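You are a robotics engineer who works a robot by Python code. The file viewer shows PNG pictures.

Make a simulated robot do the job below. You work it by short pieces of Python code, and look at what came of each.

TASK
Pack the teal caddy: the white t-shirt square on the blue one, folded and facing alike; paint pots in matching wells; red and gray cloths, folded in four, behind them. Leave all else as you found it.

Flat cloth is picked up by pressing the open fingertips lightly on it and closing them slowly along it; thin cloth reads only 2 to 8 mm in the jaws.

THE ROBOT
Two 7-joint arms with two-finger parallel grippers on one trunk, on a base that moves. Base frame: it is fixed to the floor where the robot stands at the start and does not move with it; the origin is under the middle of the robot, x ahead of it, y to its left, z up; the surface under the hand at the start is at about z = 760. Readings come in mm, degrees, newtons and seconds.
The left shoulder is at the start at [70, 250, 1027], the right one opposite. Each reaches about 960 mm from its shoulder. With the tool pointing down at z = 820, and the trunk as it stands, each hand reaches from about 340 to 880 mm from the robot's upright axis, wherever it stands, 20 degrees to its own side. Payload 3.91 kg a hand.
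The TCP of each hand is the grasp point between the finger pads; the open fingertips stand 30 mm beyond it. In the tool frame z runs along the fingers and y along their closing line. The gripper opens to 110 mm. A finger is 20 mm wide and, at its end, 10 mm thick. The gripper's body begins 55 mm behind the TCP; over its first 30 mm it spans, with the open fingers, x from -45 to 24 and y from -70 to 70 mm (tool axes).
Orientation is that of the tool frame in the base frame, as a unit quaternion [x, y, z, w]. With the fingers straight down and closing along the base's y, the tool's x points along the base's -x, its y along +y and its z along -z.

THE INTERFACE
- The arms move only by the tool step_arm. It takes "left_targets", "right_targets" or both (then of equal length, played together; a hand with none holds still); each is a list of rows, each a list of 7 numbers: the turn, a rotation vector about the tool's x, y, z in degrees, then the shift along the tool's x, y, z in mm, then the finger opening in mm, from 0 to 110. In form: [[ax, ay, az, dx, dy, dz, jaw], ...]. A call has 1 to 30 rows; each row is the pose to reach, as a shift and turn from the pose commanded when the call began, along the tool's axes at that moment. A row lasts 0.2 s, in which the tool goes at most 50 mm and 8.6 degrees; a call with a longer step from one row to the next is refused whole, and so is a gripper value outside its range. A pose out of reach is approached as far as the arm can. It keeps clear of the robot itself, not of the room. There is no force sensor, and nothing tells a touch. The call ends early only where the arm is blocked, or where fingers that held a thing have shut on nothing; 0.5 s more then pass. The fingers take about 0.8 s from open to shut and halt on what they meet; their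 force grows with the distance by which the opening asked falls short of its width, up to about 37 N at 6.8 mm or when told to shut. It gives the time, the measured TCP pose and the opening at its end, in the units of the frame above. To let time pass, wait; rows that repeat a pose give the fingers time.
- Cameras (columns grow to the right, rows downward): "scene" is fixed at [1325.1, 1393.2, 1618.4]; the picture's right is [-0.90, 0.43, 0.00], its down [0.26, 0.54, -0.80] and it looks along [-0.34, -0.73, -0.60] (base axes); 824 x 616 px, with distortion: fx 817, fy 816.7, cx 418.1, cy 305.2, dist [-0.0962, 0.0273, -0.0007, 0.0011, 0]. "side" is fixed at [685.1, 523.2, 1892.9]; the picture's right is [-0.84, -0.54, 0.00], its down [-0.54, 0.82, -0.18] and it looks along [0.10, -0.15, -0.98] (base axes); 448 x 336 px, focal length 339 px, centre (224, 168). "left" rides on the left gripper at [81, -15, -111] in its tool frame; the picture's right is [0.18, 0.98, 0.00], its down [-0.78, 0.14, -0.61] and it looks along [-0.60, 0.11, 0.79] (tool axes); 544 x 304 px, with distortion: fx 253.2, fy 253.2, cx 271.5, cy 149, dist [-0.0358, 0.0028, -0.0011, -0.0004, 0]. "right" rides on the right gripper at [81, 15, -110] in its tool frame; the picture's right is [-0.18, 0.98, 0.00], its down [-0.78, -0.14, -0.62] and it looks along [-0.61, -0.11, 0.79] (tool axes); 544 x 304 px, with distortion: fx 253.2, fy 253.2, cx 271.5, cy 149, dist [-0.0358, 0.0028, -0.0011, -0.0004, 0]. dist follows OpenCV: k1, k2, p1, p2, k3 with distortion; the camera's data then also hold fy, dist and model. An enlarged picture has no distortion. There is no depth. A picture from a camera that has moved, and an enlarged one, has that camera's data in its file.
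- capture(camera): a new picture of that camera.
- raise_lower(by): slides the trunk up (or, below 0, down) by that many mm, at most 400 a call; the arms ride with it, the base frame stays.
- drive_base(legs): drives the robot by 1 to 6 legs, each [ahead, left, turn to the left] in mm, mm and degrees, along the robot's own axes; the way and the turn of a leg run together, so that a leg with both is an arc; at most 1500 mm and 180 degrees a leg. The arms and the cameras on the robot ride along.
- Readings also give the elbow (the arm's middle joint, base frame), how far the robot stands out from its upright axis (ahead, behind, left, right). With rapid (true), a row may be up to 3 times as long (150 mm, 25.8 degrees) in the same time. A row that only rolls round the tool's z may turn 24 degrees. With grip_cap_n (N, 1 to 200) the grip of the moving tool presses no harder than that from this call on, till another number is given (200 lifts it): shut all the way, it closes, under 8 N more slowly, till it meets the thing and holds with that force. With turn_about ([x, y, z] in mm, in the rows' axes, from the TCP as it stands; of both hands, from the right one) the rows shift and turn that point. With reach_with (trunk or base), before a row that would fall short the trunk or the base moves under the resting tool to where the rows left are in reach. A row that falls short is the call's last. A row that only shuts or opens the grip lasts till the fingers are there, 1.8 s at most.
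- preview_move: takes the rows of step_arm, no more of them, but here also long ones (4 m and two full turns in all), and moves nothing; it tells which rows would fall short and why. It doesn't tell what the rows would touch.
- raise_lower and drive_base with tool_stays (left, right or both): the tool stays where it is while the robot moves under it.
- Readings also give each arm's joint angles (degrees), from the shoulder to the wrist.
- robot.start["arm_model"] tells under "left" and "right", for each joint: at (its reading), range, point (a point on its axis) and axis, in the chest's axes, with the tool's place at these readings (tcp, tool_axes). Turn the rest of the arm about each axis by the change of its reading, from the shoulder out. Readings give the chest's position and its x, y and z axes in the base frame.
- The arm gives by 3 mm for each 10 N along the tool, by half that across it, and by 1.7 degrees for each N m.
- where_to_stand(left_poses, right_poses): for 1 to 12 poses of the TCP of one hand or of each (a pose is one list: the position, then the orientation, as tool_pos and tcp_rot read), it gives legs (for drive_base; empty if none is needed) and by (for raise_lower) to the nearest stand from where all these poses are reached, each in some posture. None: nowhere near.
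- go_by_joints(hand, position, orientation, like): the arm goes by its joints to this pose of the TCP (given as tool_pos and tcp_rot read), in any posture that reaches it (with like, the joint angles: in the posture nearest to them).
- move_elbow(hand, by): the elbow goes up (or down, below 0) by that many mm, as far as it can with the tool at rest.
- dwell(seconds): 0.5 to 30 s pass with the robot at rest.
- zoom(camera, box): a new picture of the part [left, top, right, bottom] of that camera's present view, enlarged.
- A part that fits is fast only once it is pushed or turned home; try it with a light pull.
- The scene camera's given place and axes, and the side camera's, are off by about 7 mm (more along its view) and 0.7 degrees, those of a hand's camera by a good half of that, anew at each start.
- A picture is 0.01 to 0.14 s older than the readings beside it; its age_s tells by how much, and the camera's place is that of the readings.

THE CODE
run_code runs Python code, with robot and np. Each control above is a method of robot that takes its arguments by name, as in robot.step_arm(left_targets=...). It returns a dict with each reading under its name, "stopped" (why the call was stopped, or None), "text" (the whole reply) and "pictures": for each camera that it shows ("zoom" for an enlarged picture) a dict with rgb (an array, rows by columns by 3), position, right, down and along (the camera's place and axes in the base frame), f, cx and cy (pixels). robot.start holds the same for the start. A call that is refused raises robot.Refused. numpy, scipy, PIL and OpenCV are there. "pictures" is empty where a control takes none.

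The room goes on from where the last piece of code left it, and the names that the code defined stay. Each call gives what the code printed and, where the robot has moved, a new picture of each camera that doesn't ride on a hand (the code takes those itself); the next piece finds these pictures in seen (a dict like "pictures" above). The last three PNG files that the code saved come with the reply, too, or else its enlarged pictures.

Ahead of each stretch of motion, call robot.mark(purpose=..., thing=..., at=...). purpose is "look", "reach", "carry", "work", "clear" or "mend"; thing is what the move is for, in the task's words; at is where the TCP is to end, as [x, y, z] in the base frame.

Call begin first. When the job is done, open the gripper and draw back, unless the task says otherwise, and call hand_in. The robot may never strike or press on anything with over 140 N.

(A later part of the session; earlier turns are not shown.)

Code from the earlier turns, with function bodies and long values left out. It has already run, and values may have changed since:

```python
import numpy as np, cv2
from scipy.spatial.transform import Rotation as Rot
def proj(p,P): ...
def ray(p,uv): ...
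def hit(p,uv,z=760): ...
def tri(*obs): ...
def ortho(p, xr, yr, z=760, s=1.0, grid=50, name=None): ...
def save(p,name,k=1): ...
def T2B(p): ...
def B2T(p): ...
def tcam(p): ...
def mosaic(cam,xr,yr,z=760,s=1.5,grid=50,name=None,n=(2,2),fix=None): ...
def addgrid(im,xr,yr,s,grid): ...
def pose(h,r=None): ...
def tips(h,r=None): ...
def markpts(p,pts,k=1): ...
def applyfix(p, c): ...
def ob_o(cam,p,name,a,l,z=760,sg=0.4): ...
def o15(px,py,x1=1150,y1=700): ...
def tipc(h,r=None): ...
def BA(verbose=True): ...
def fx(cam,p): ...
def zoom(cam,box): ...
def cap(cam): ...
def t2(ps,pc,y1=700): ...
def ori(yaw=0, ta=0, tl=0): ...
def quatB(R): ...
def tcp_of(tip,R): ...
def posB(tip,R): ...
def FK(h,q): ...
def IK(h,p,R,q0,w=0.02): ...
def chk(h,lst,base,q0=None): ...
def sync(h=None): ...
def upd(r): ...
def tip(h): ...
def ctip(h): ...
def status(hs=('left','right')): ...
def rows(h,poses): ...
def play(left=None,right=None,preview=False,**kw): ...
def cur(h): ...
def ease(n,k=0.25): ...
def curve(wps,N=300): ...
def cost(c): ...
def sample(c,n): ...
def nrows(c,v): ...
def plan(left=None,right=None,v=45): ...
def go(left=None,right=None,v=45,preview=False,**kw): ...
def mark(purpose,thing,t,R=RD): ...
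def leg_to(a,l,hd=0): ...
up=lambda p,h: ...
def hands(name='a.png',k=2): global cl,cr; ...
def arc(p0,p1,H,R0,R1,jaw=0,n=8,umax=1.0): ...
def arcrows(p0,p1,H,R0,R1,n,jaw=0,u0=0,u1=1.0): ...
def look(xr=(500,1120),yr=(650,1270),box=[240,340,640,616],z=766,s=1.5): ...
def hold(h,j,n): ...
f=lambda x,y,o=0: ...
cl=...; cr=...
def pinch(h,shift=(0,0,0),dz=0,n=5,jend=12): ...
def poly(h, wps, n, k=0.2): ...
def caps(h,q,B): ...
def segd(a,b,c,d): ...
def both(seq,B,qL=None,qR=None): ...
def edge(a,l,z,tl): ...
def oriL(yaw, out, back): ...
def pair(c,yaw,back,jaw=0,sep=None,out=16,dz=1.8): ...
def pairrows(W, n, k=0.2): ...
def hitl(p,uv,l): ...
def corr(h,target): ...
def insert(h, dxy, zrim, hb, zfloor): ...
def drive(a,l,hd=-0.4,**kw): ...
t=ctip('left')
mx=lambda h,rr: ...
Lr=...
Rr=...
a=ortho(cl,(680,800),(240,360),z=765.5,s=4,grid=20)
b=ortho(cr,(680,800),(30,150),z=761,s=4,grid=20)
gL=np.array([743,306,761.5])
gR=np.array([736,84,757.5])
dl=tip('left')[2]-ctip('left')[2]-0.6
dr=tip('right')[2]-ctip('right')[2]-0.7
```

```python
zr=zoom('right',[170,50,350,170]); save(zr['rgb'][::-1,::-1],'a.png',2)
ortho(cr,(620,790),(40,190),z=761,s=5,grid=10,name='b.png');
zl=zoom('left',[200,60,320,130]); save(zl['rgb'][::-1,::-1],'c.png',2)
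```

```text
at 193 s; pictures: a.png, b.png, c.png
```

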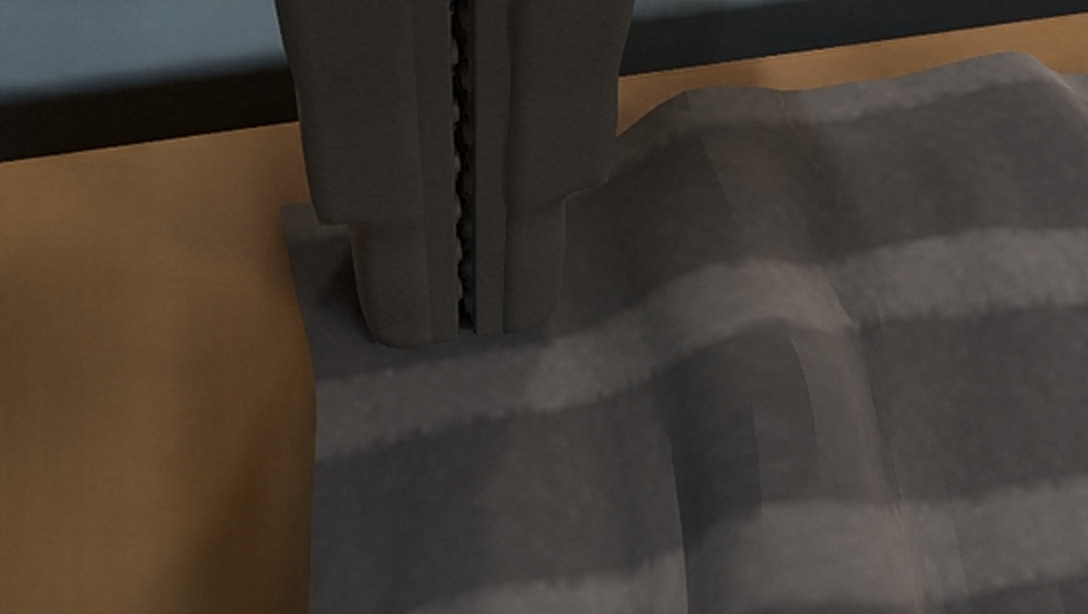

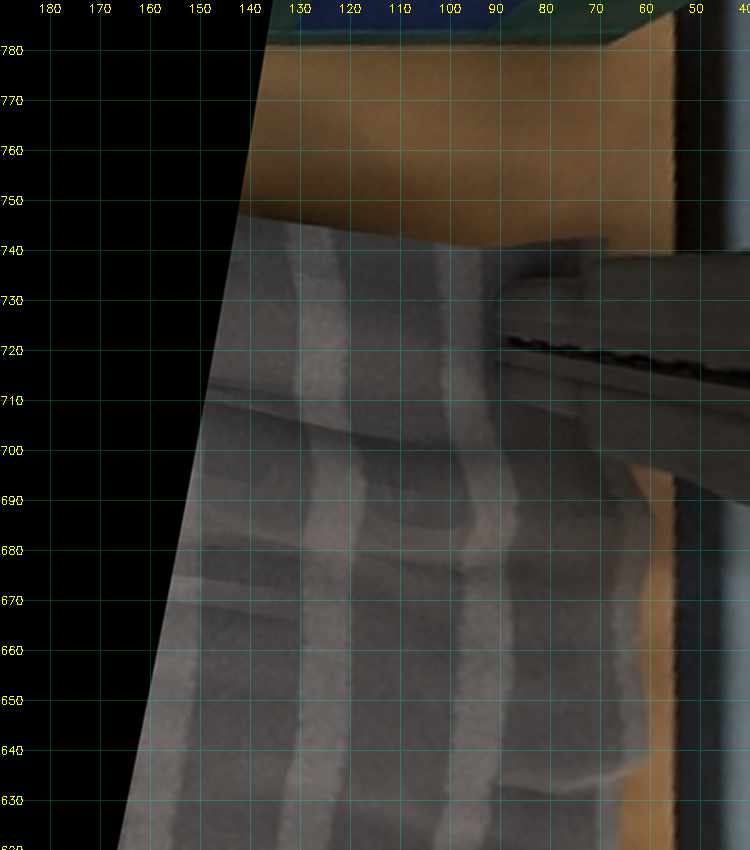

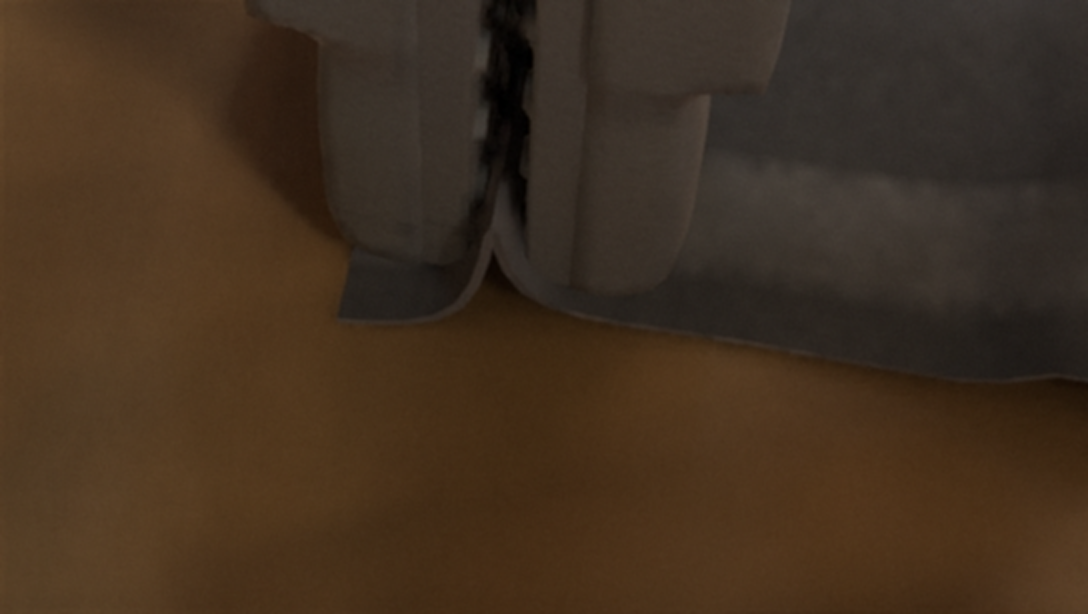

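```python
mark('mend','gray cloth',[708,84,760])
R=ori(-90)
play(right=[(np.array([729,84,757.]),R,0),(np.array([736,84,757.]),R,0),(np.array([736,84,765.]),R,0),(np.array([733,84,770.]),R,30),(np.array([728,84,770.]),R,44),(np.array([728,84,768.]),R,44),(np.array([728,84,760.]),R,44),(np.array([728,84,754.5]),R,44)])
status(['right']); cr=cap('right'); ortho(cr,(620,790),(40,190),z=761,s=5,grid=10,name='b.png');
```

```text
right tip [725.5  82.5 758.9] cmd [728.   84.  754.5] rot err [ 0.1 -0.1  0.1] jaw 44.0 q [  81.   25. -106.   81.  -95.   69.  -33.] elb [ 518. -197. 1115.]
base [ 85.2 209.9] -0.9 chest z 1176.4 t 194.4
at 194 s; pictures: scene, side, b.png
```

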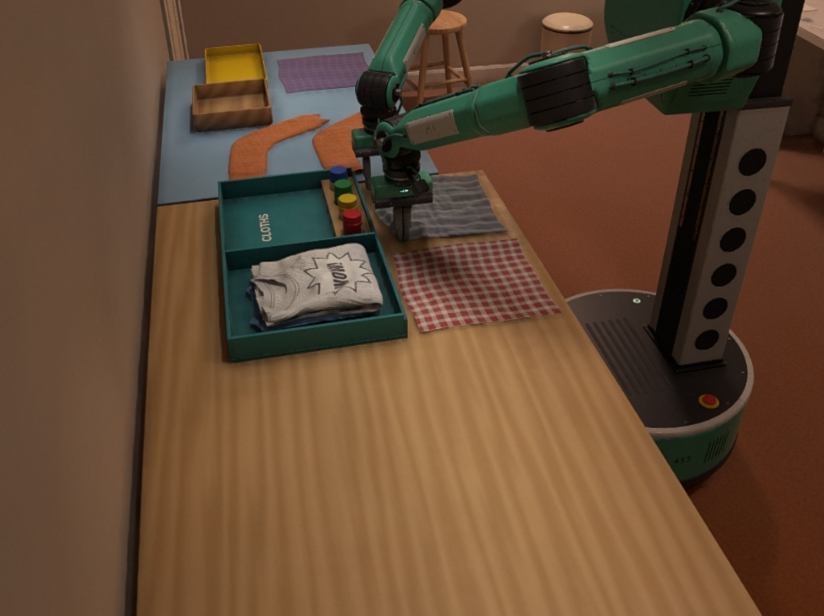

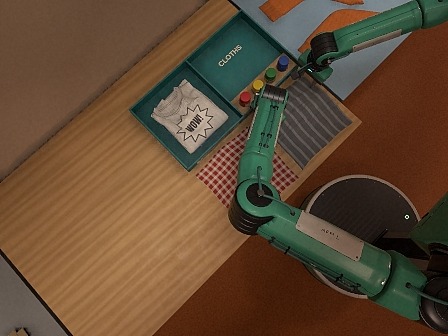

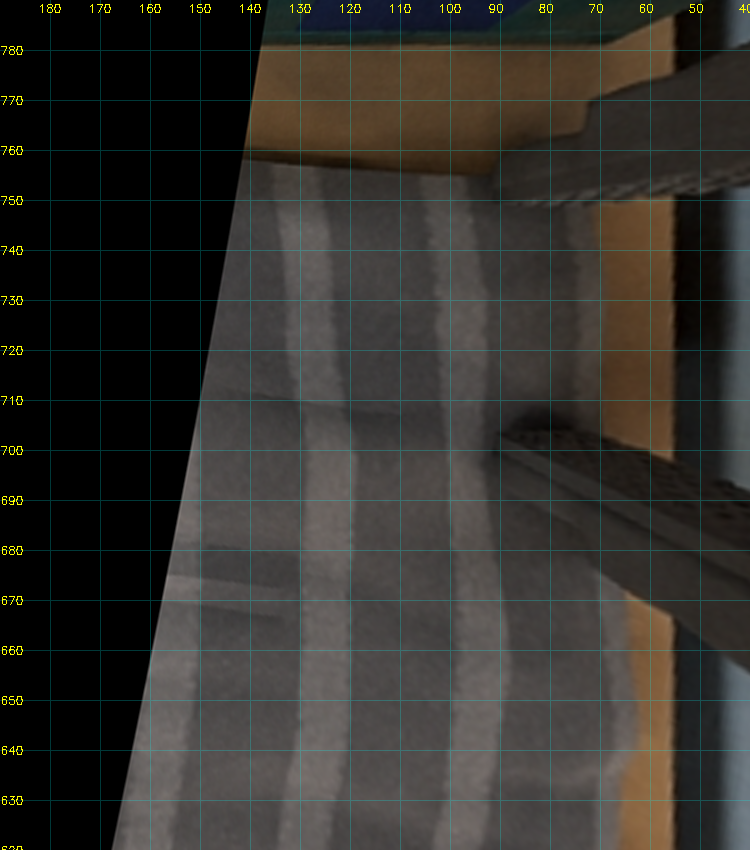

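```python
play(right=pinch('right',(-20,0,0),dz=0,n=7)); status(['right']); hands()
```

```text
right tip [707.1  83.2 759.1] cmd [708.   84.  754.5] rot err [ 0.4 -0.3  0.2] jaw 8.7 q [  82.   26. -108.   85.  -96.   68.  -30.] elb [ 515. -206. 1120.]
base [ 85.2 209.9] -0.9 chest z 1176.0 t 196.5
at 197 s; pictures: scene, side, a.png
```

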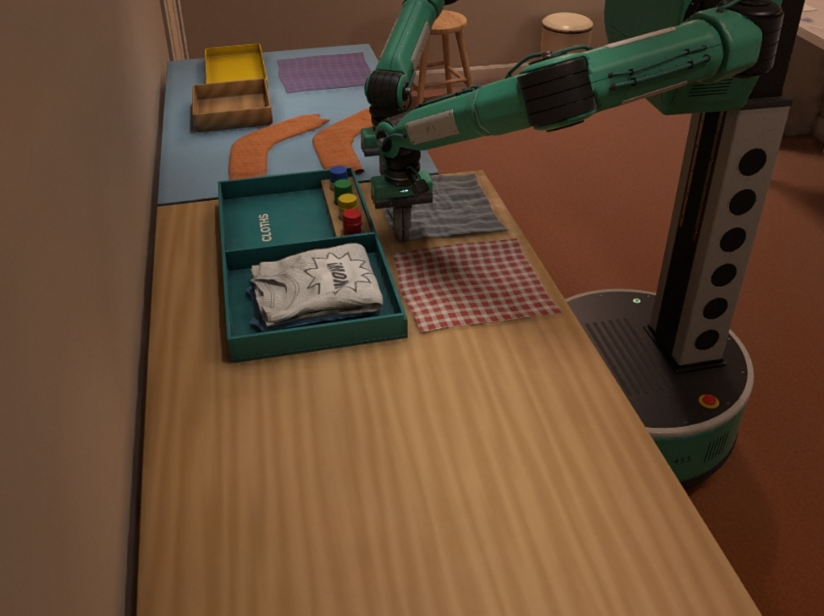

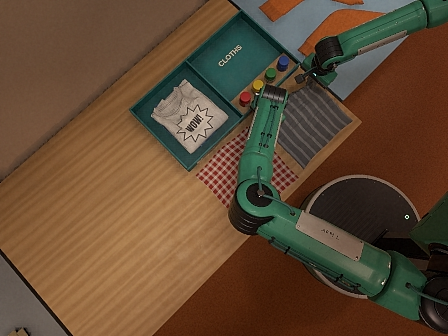

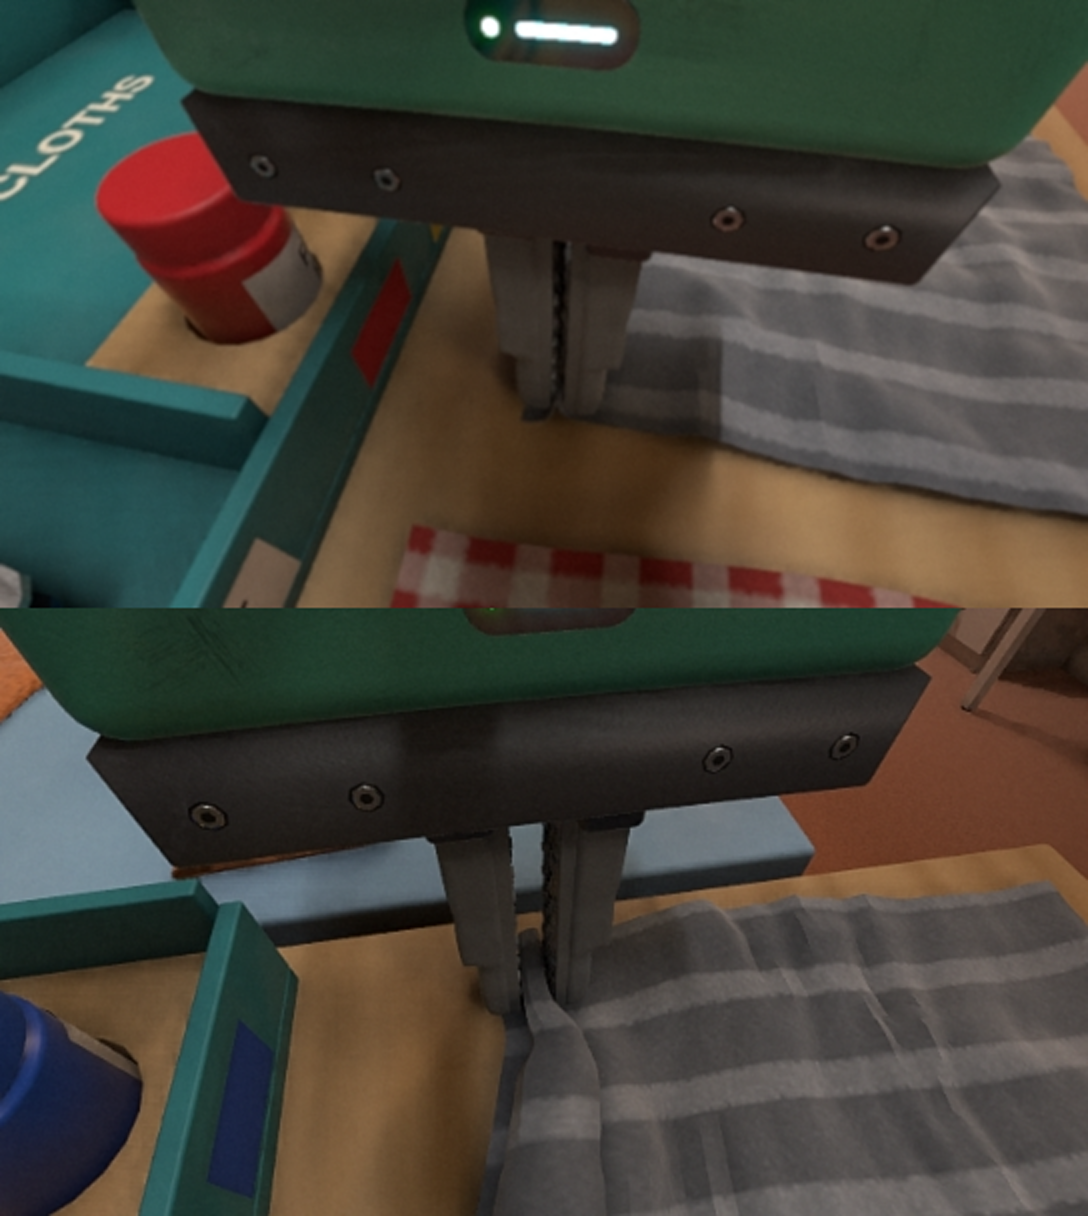

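```python
play(right=[(np.array([708,84,757.5]),ori(-90),0)]*2); status(); hands()
mosaic('side',(480,800),(30,380),z=764,s=2.6,grid=20,name='b.png',n=(1,1)); mosaic('scene',(480,800),(30,380),z=764,s=2.6,grid=20,name='c.png',n=(1,1));
```

```text
left tip [728.3 304.7 764.8] cmd [730.  306.  762.1] rot err [ 0.2 -0.5  0.1] jaw 2.4 q [  89.   21. -117.   81.   92.  -62.  -29.] elb [ 543.  580. 1158.]
right tip [706.5  83.3 759.1] cmd [708.   84.  757.5] rot err [ 0.3 -0.1  0.2] jaw 8.8 q [  82.   26. -108.   85.  -96.   68.  -30.] elb [ 515. -206. 1120.]
base [ 85.2 209.9] -0.9 chest z 1175.8 t 197.0
at 197 s; pictures: scene, side, a.png, b.png, c.png
```

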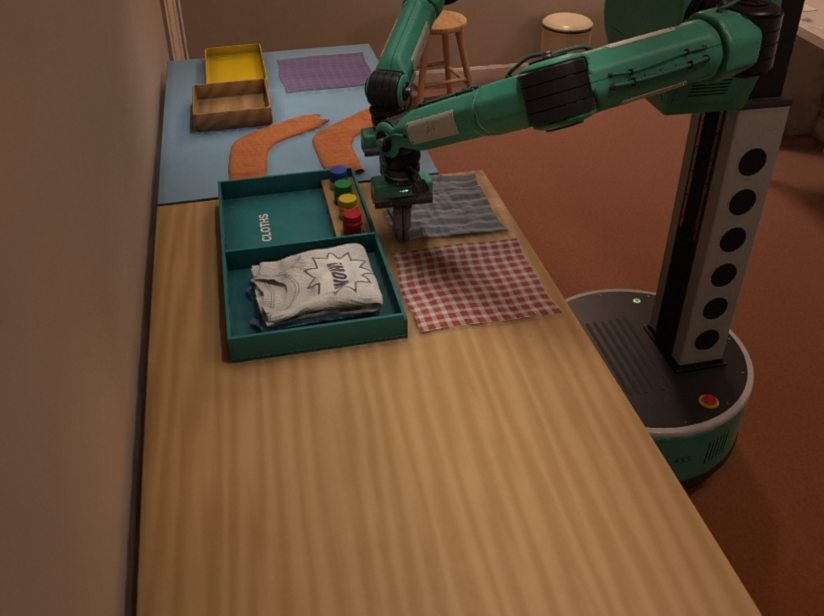

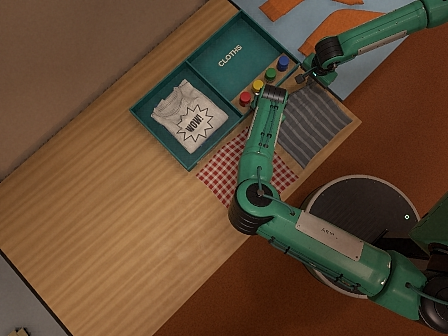

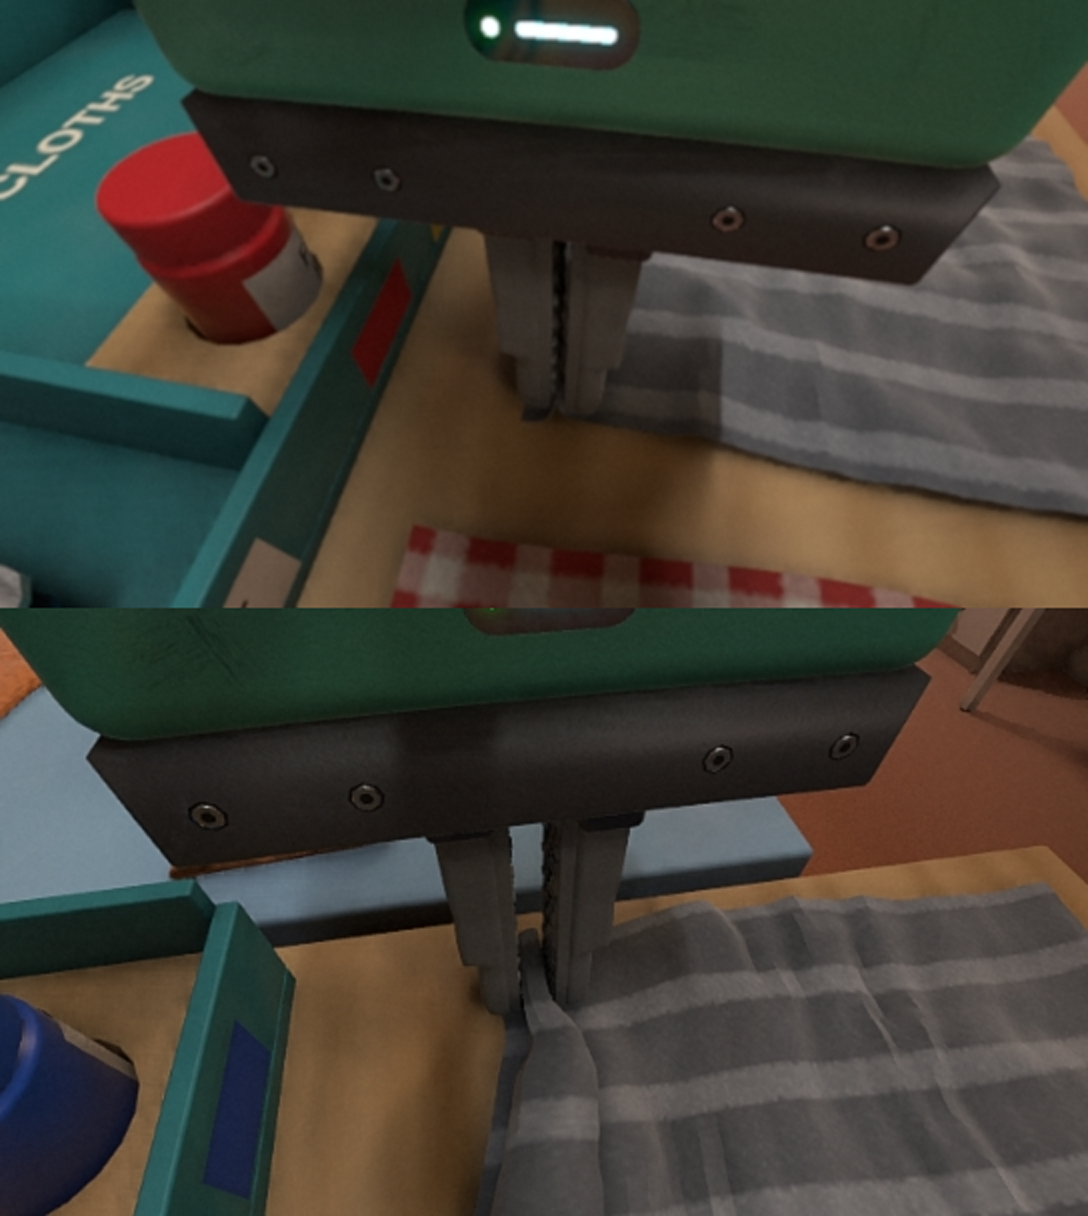

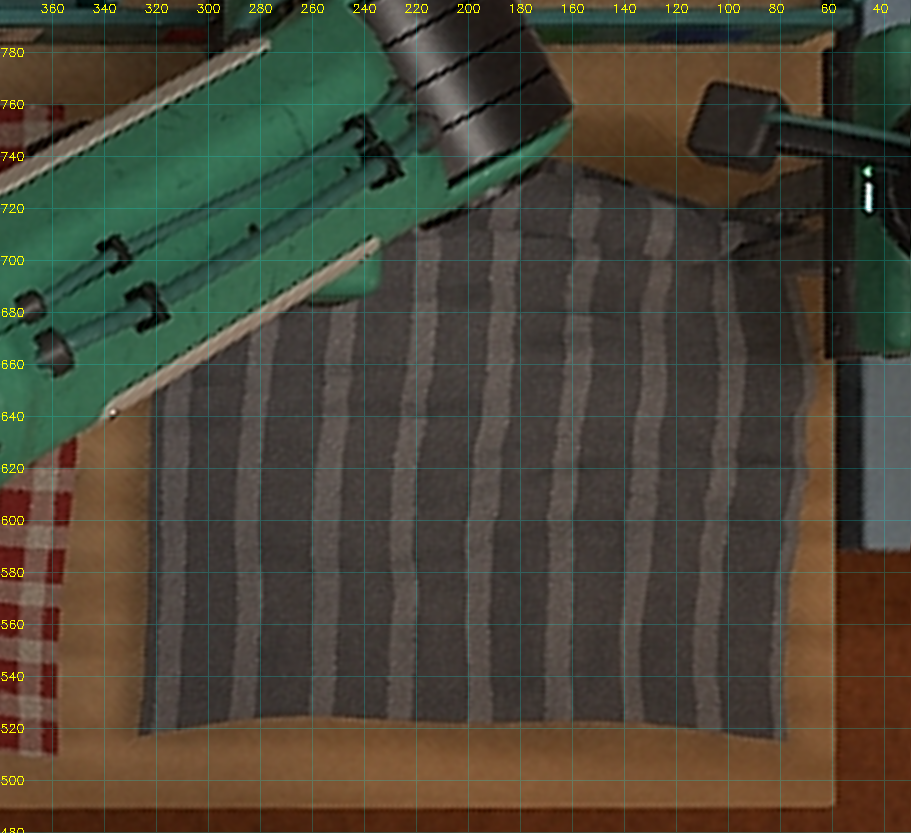

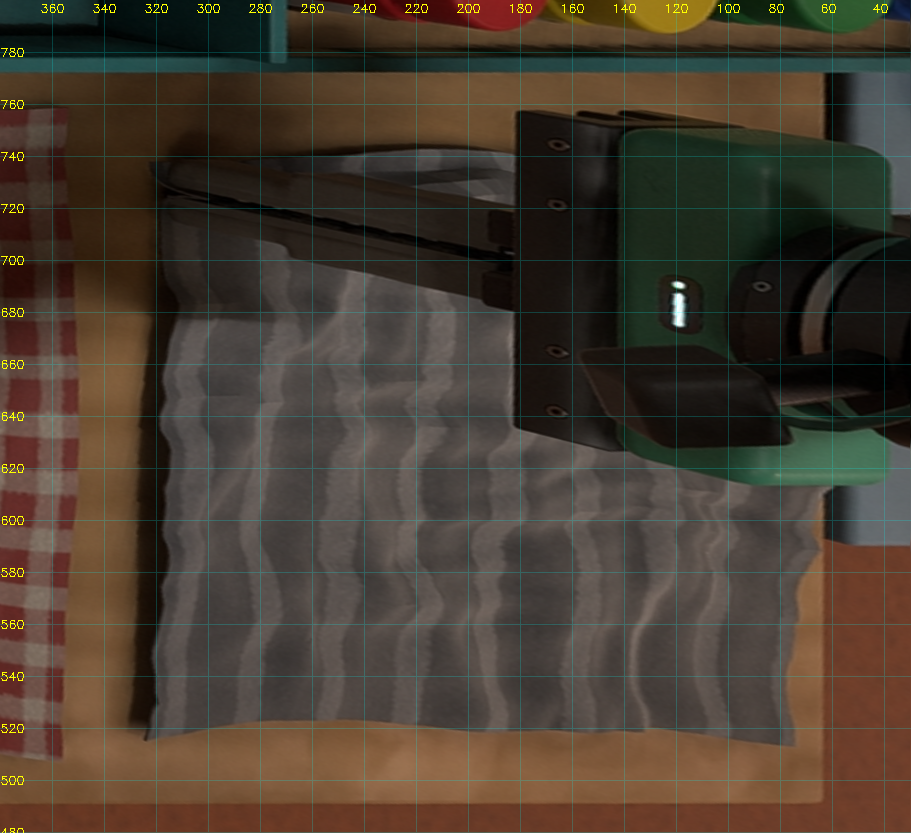

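```python
mark('work','gray cloth',[563,313,778])
Lr=poly('left',[([692,307,806],ori(-90,-5),0),([646,309,838],ori(-90,-14),0),([603,311,805],ori(-90,-24),0),([564,313,778],ori(-90,-32),0)],18)
Rr=poly('right',[([681,85,789],ori(-90,-5),0),([646,86,814],ori(-90,-14),0),([613,88,793],ori(-90,-24),0),([586,89,774],ori(-90,-32),0)],18)
play(left=Lr,right=Rr); status(); hands()
mosaic('side',(470,790),(30,380),z=766,s=2.6,grid=20,name='b.png',n=(1,1)); save(zoom('scene',[380,150,540,270]),'c.png')
```

```text
left tip [562.1 311.4 778.5] cmd [564. 313. 778.] rot err [ 0.  -0.2 -0.1] jaw 2.4 q [  86.   28. -126.  127.   31.  -76.   29.] elb [ 524.  627. 1142.]
right tip [583.3  87.4 775.2] cmd [586.  89. 774.] rot err [ 0.2 -0.1  0.2] jaw 8.7 q [  79.   34. -117.  124. -151.   76.   17.] elb [ 486. -256. 1105.]
base [ 85.2 209.9] -0.9 chest z 1176.0 t 201.1
at 201 s; pictures: scene, side, a.png, b.png, c.png
```

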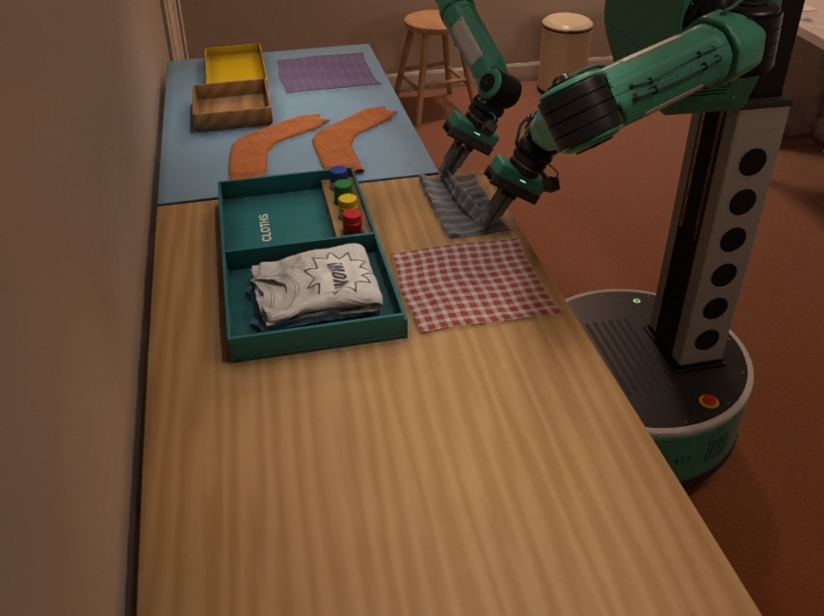

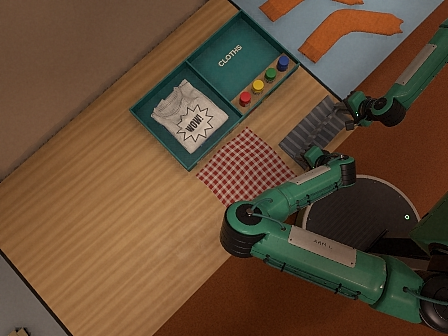

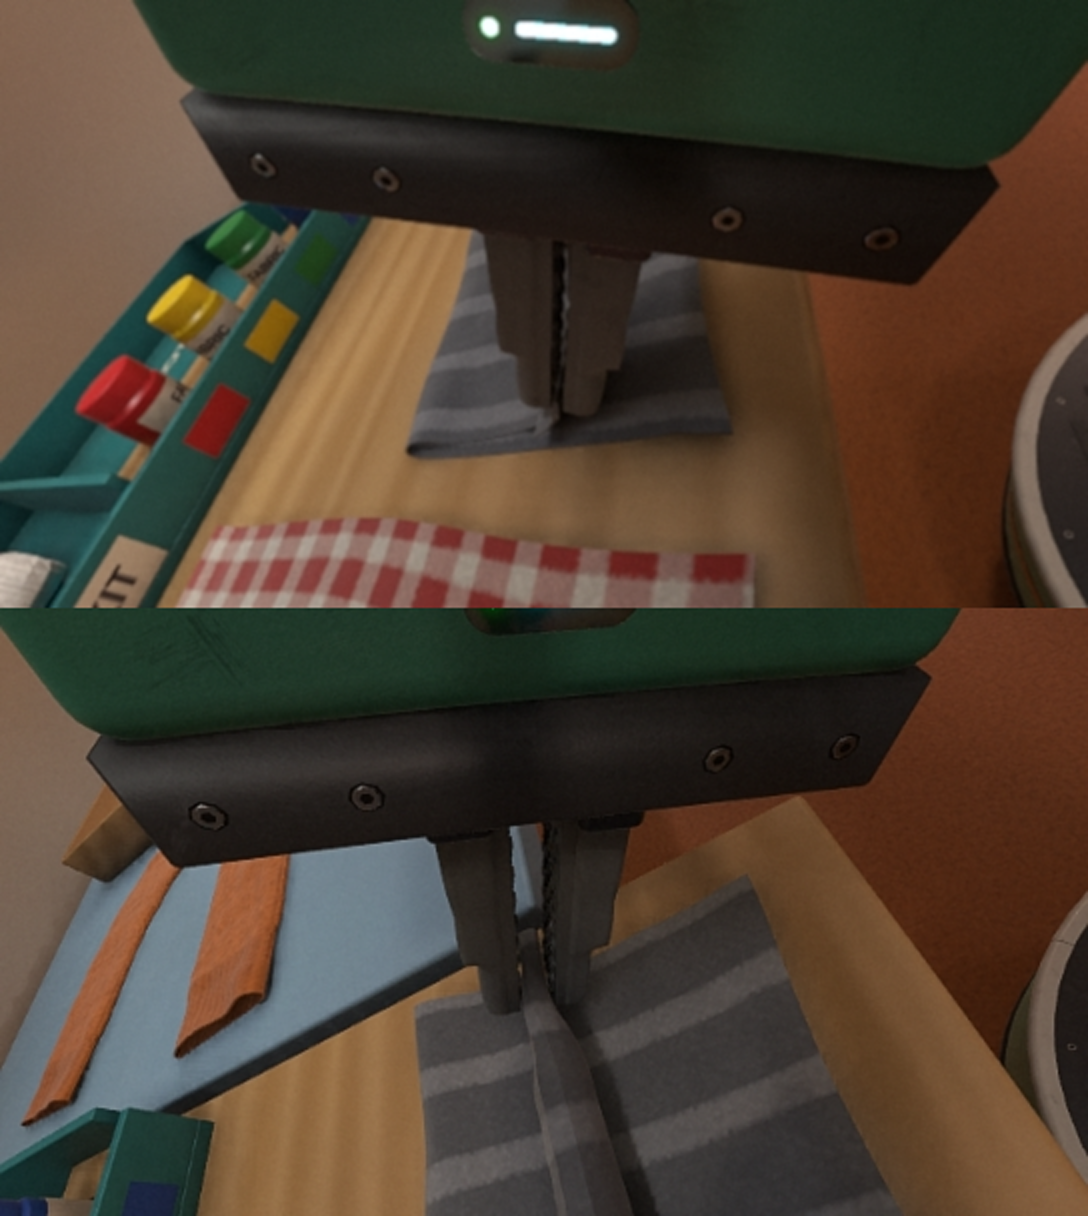

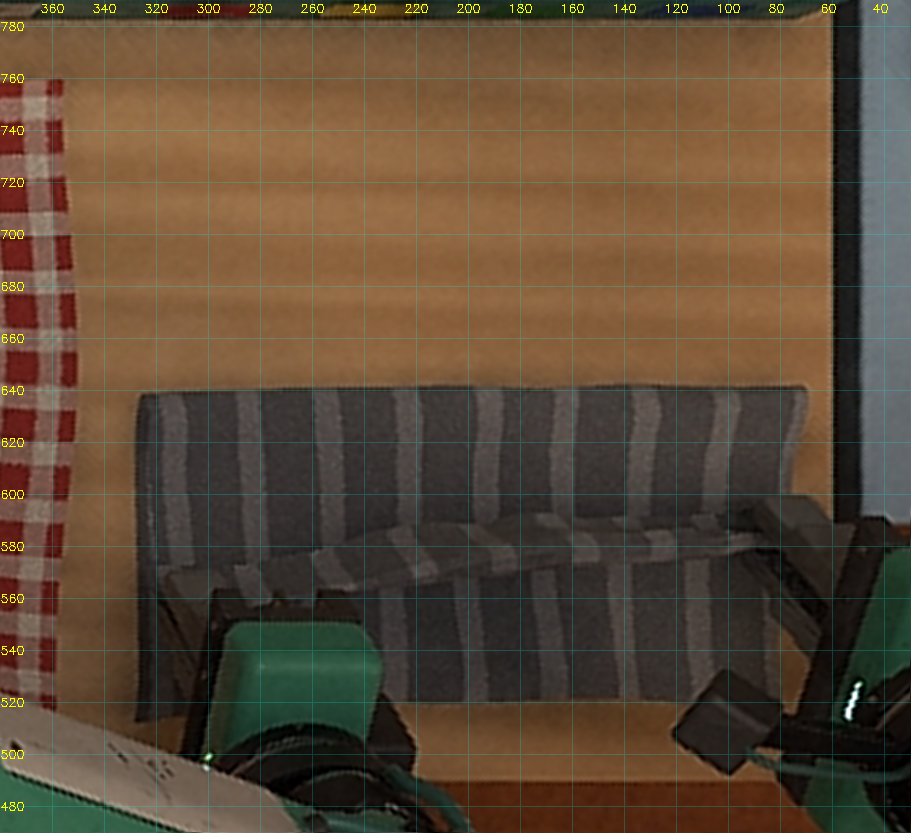

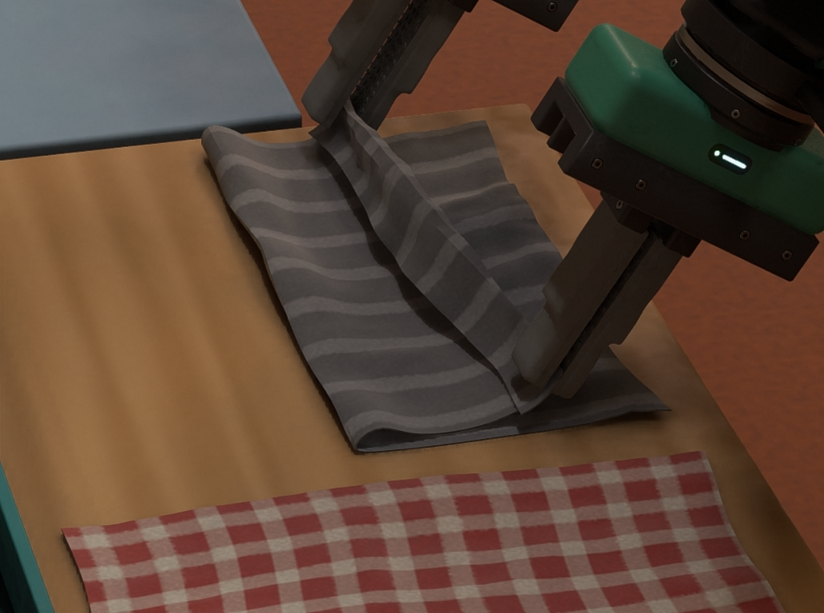

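```python
mark('clear','gray cloth',[480,313,800])
play(left=[(np.array([565,313,781.]),ori(-90,-28),16),(np.array([566,313,783.]),ori(-90,-24),30),(np.array([566,313,783.]),ori(-90,-24),30)],right=[(np.array([587,89,777.]),ori(-90,-28),20),(np.array([588,89,779.]),ori(-90,-24),34),(np.array([588,89,779.]),ori(-90,-24),34)])
status(); hands()
mosaic('side',(470,790),(30,380),z=766,s=2.6,grid=20,name='b.png',n=(1,1)); save(zoom('scene',[400,150,540,255]),'c.png')
```

```text
left tip [564.9 311.4 782.4] cmd [566. 313. 783.] rot err [-0.  -0.3  0. ] jaw 29.8 q [  89.   29. -124.  125.   43.  -70.   22.] elb [ 522.  634. 1160.]
right tip [585.3  87.4 779.8] cmd [588.  89. 779.] rot err [-0.  -0.3  0.1] jaw 33.8 q [  83.   34. -116.  122. -138.   72.   11.] elb [ 488. -255. 1124.]
base [ 85.2 209.9] -0.9 chest z 1175.9 t 202.7
at 203 s; pictures: scene, side, a.png, b.png, c.png
```

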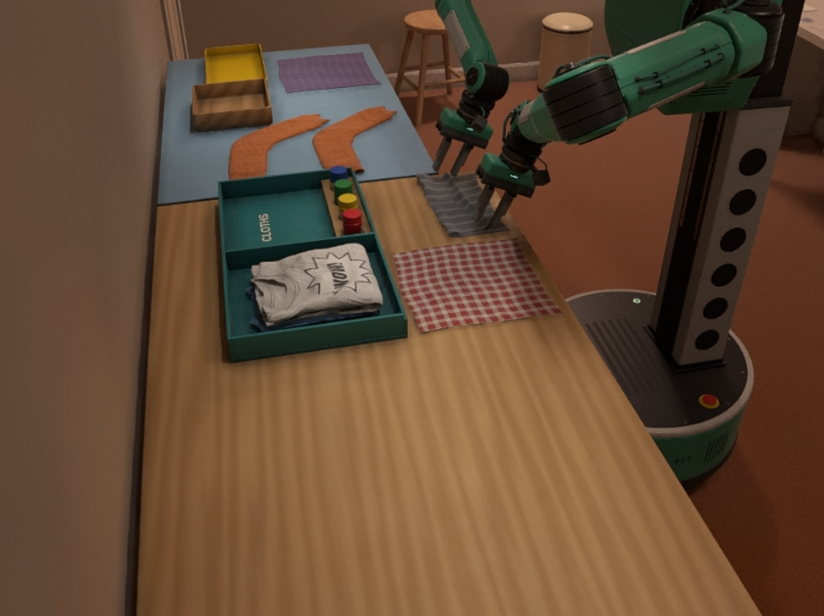

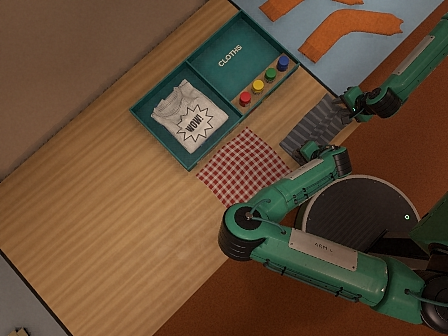

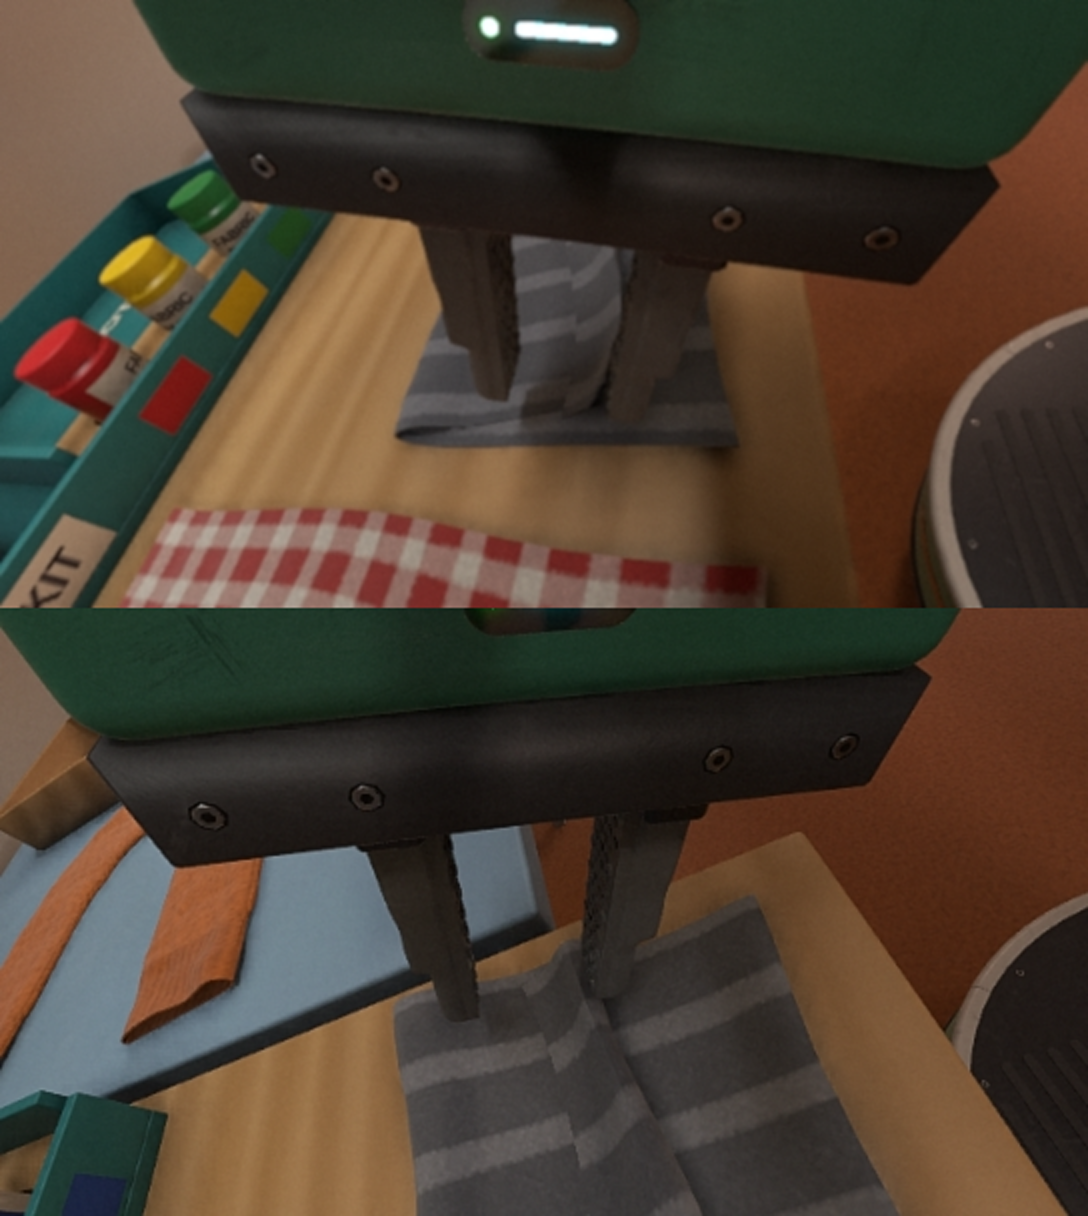

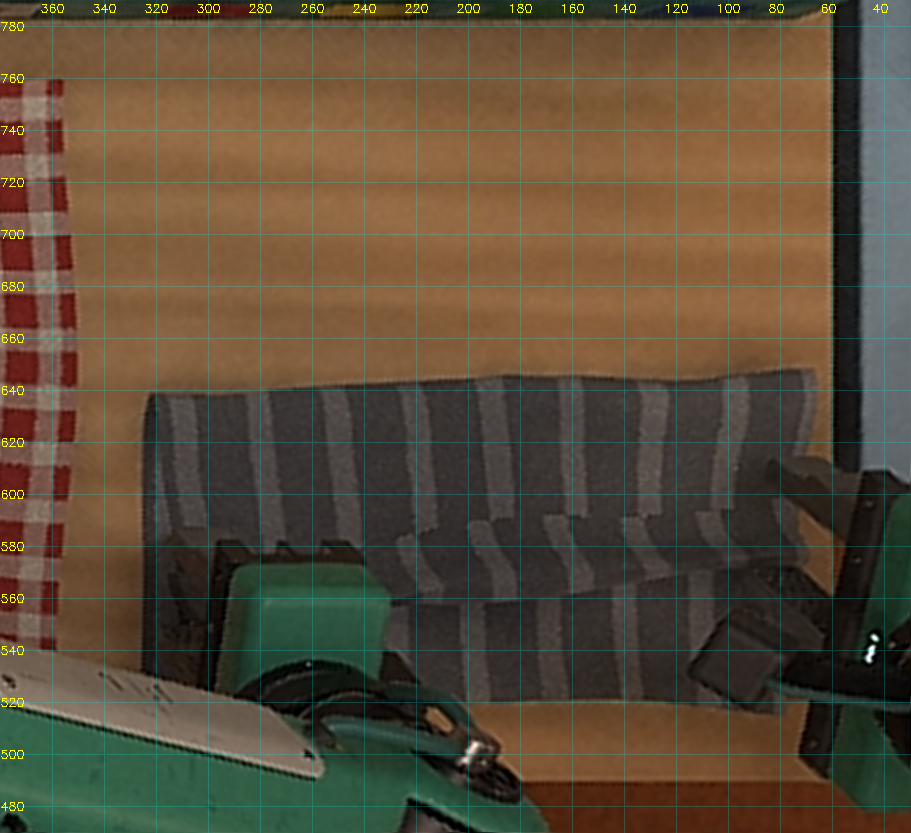

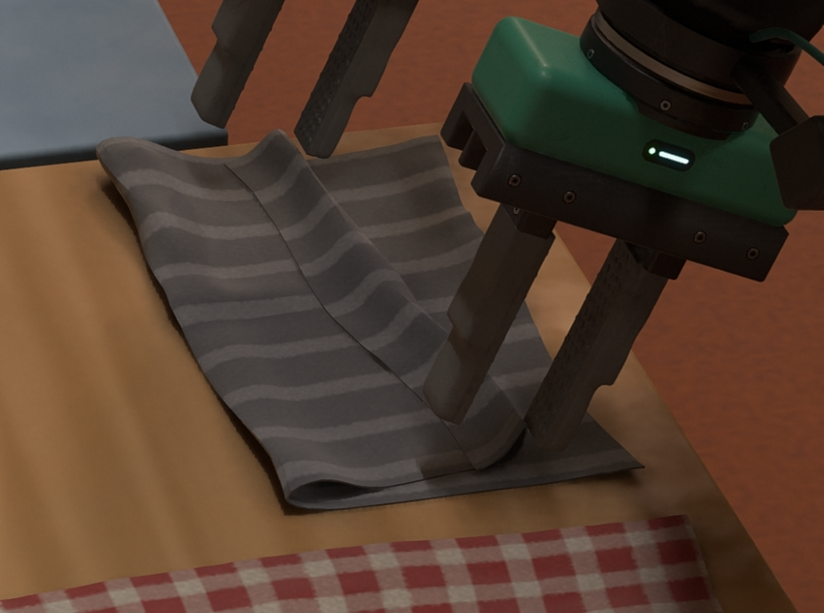

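```python
zl=zoom('left',[150,30,370,170]); zr=zoom('right',[150,40,370,190])
br=lambda im:np.clip(im.astype(float)*1.9,0,255).astype(np.uint8)
a=ortho(zl,(500,660),(230,340),z=769,s=5,grid=10);b=ortho(zr,(500,660),(50,160),z=764,s=5,grid=10)
save(br(np.hstack([a,b])),'a.png')
save(br(np.vstack([zl['rgb'][::-1,::-1],zr['rgb'][::-1,::-1]])),'b.png',1.8)
```

```text
at 203 s; pictures: a.png, b.png
```

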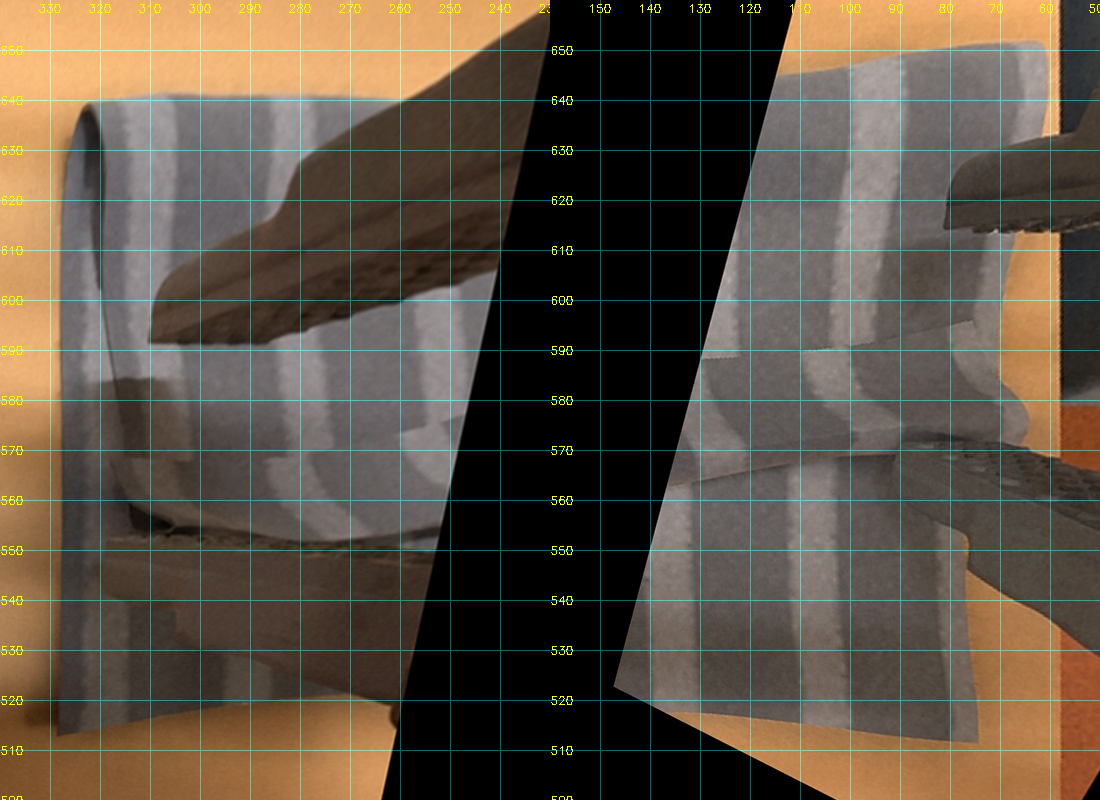

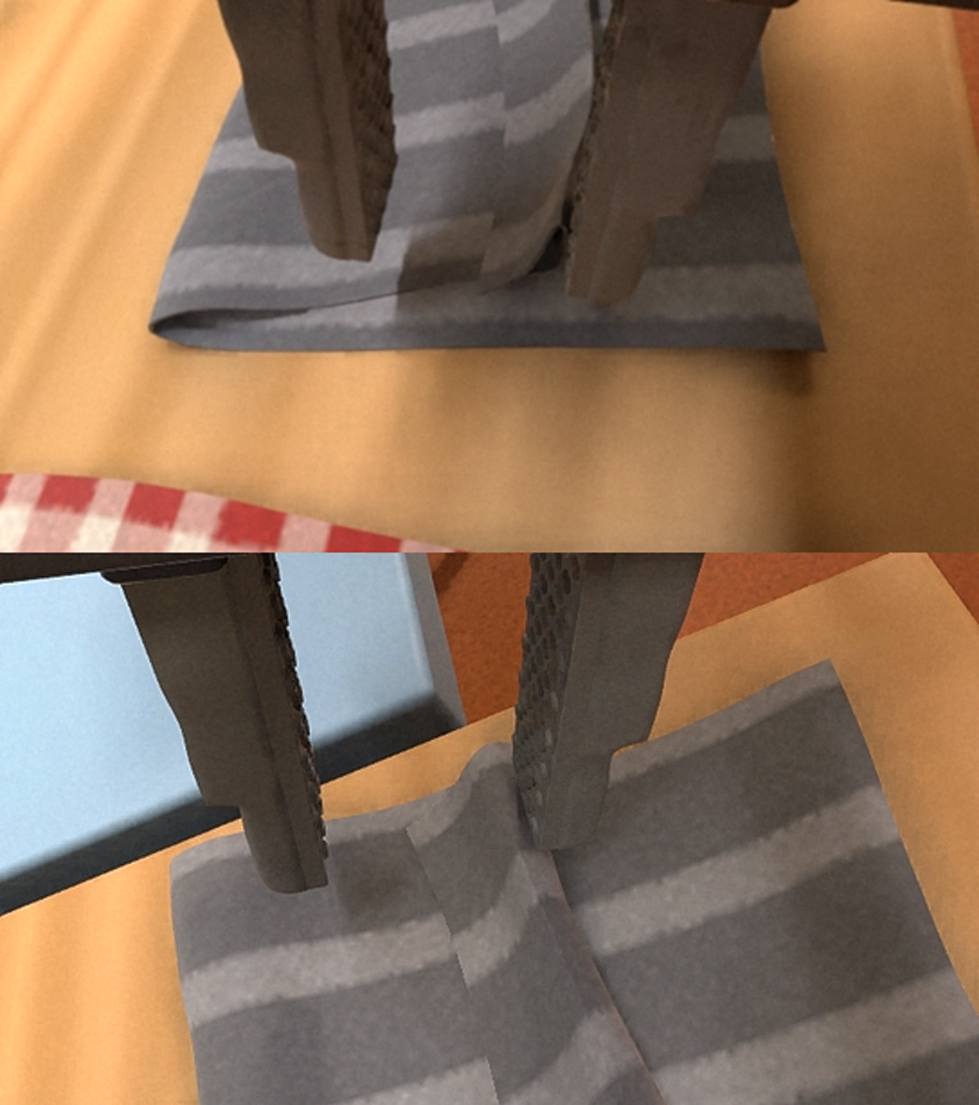

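```python
status()
hands()
```

```text
left tip [564.9 311.4 782.4] cmd [566. 313. 783.] rot err [-0.  -0.3  0. ] jaw 29.8 q [  89.   29. -124.  125.   43.  -70.   22.] elb [ 522.  634. 1160.]
right tip [585.3  87.4 779.8] cmd [588.  89. 779.] rot err [-0.  -0.3  0.1] jaw 33.8 q [  83.   34. -116.  122. -138.   72.   11.] elb [ 488. -255. 1124.]
base [ 85.2 209.9] -0.9 chest z 1175.9 t 202.7
at 203 s; pictures: a.png
```

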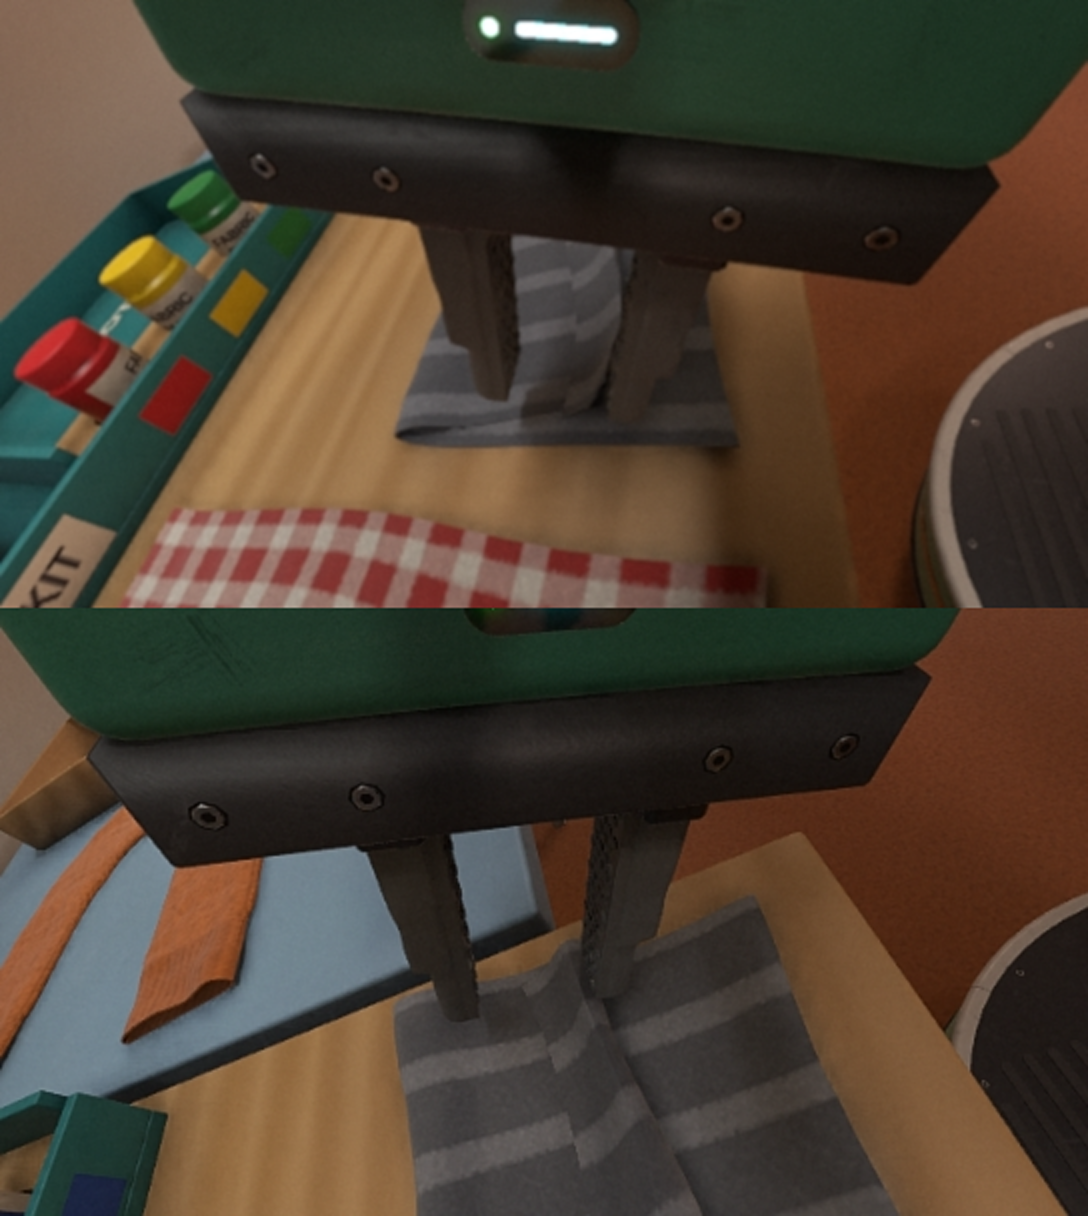

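```python
mosaic('side',(460,800),(20,400),z=768,s=2.6,name='b.png',n=(2,2))
sc=cap('scene'); uv=proj(sc,np.array([[580,200,765]]))[0]; print(uv)
save(zoom('scene',[uv[0]-80,uv[1]-60,uv[0]+80,uv[1]+60]),'c.png')
save(sc,'a.png')
```

```text
[460.41963333 203.10987671]
at 203 s; pictures: b.png, c.png, a.png
```

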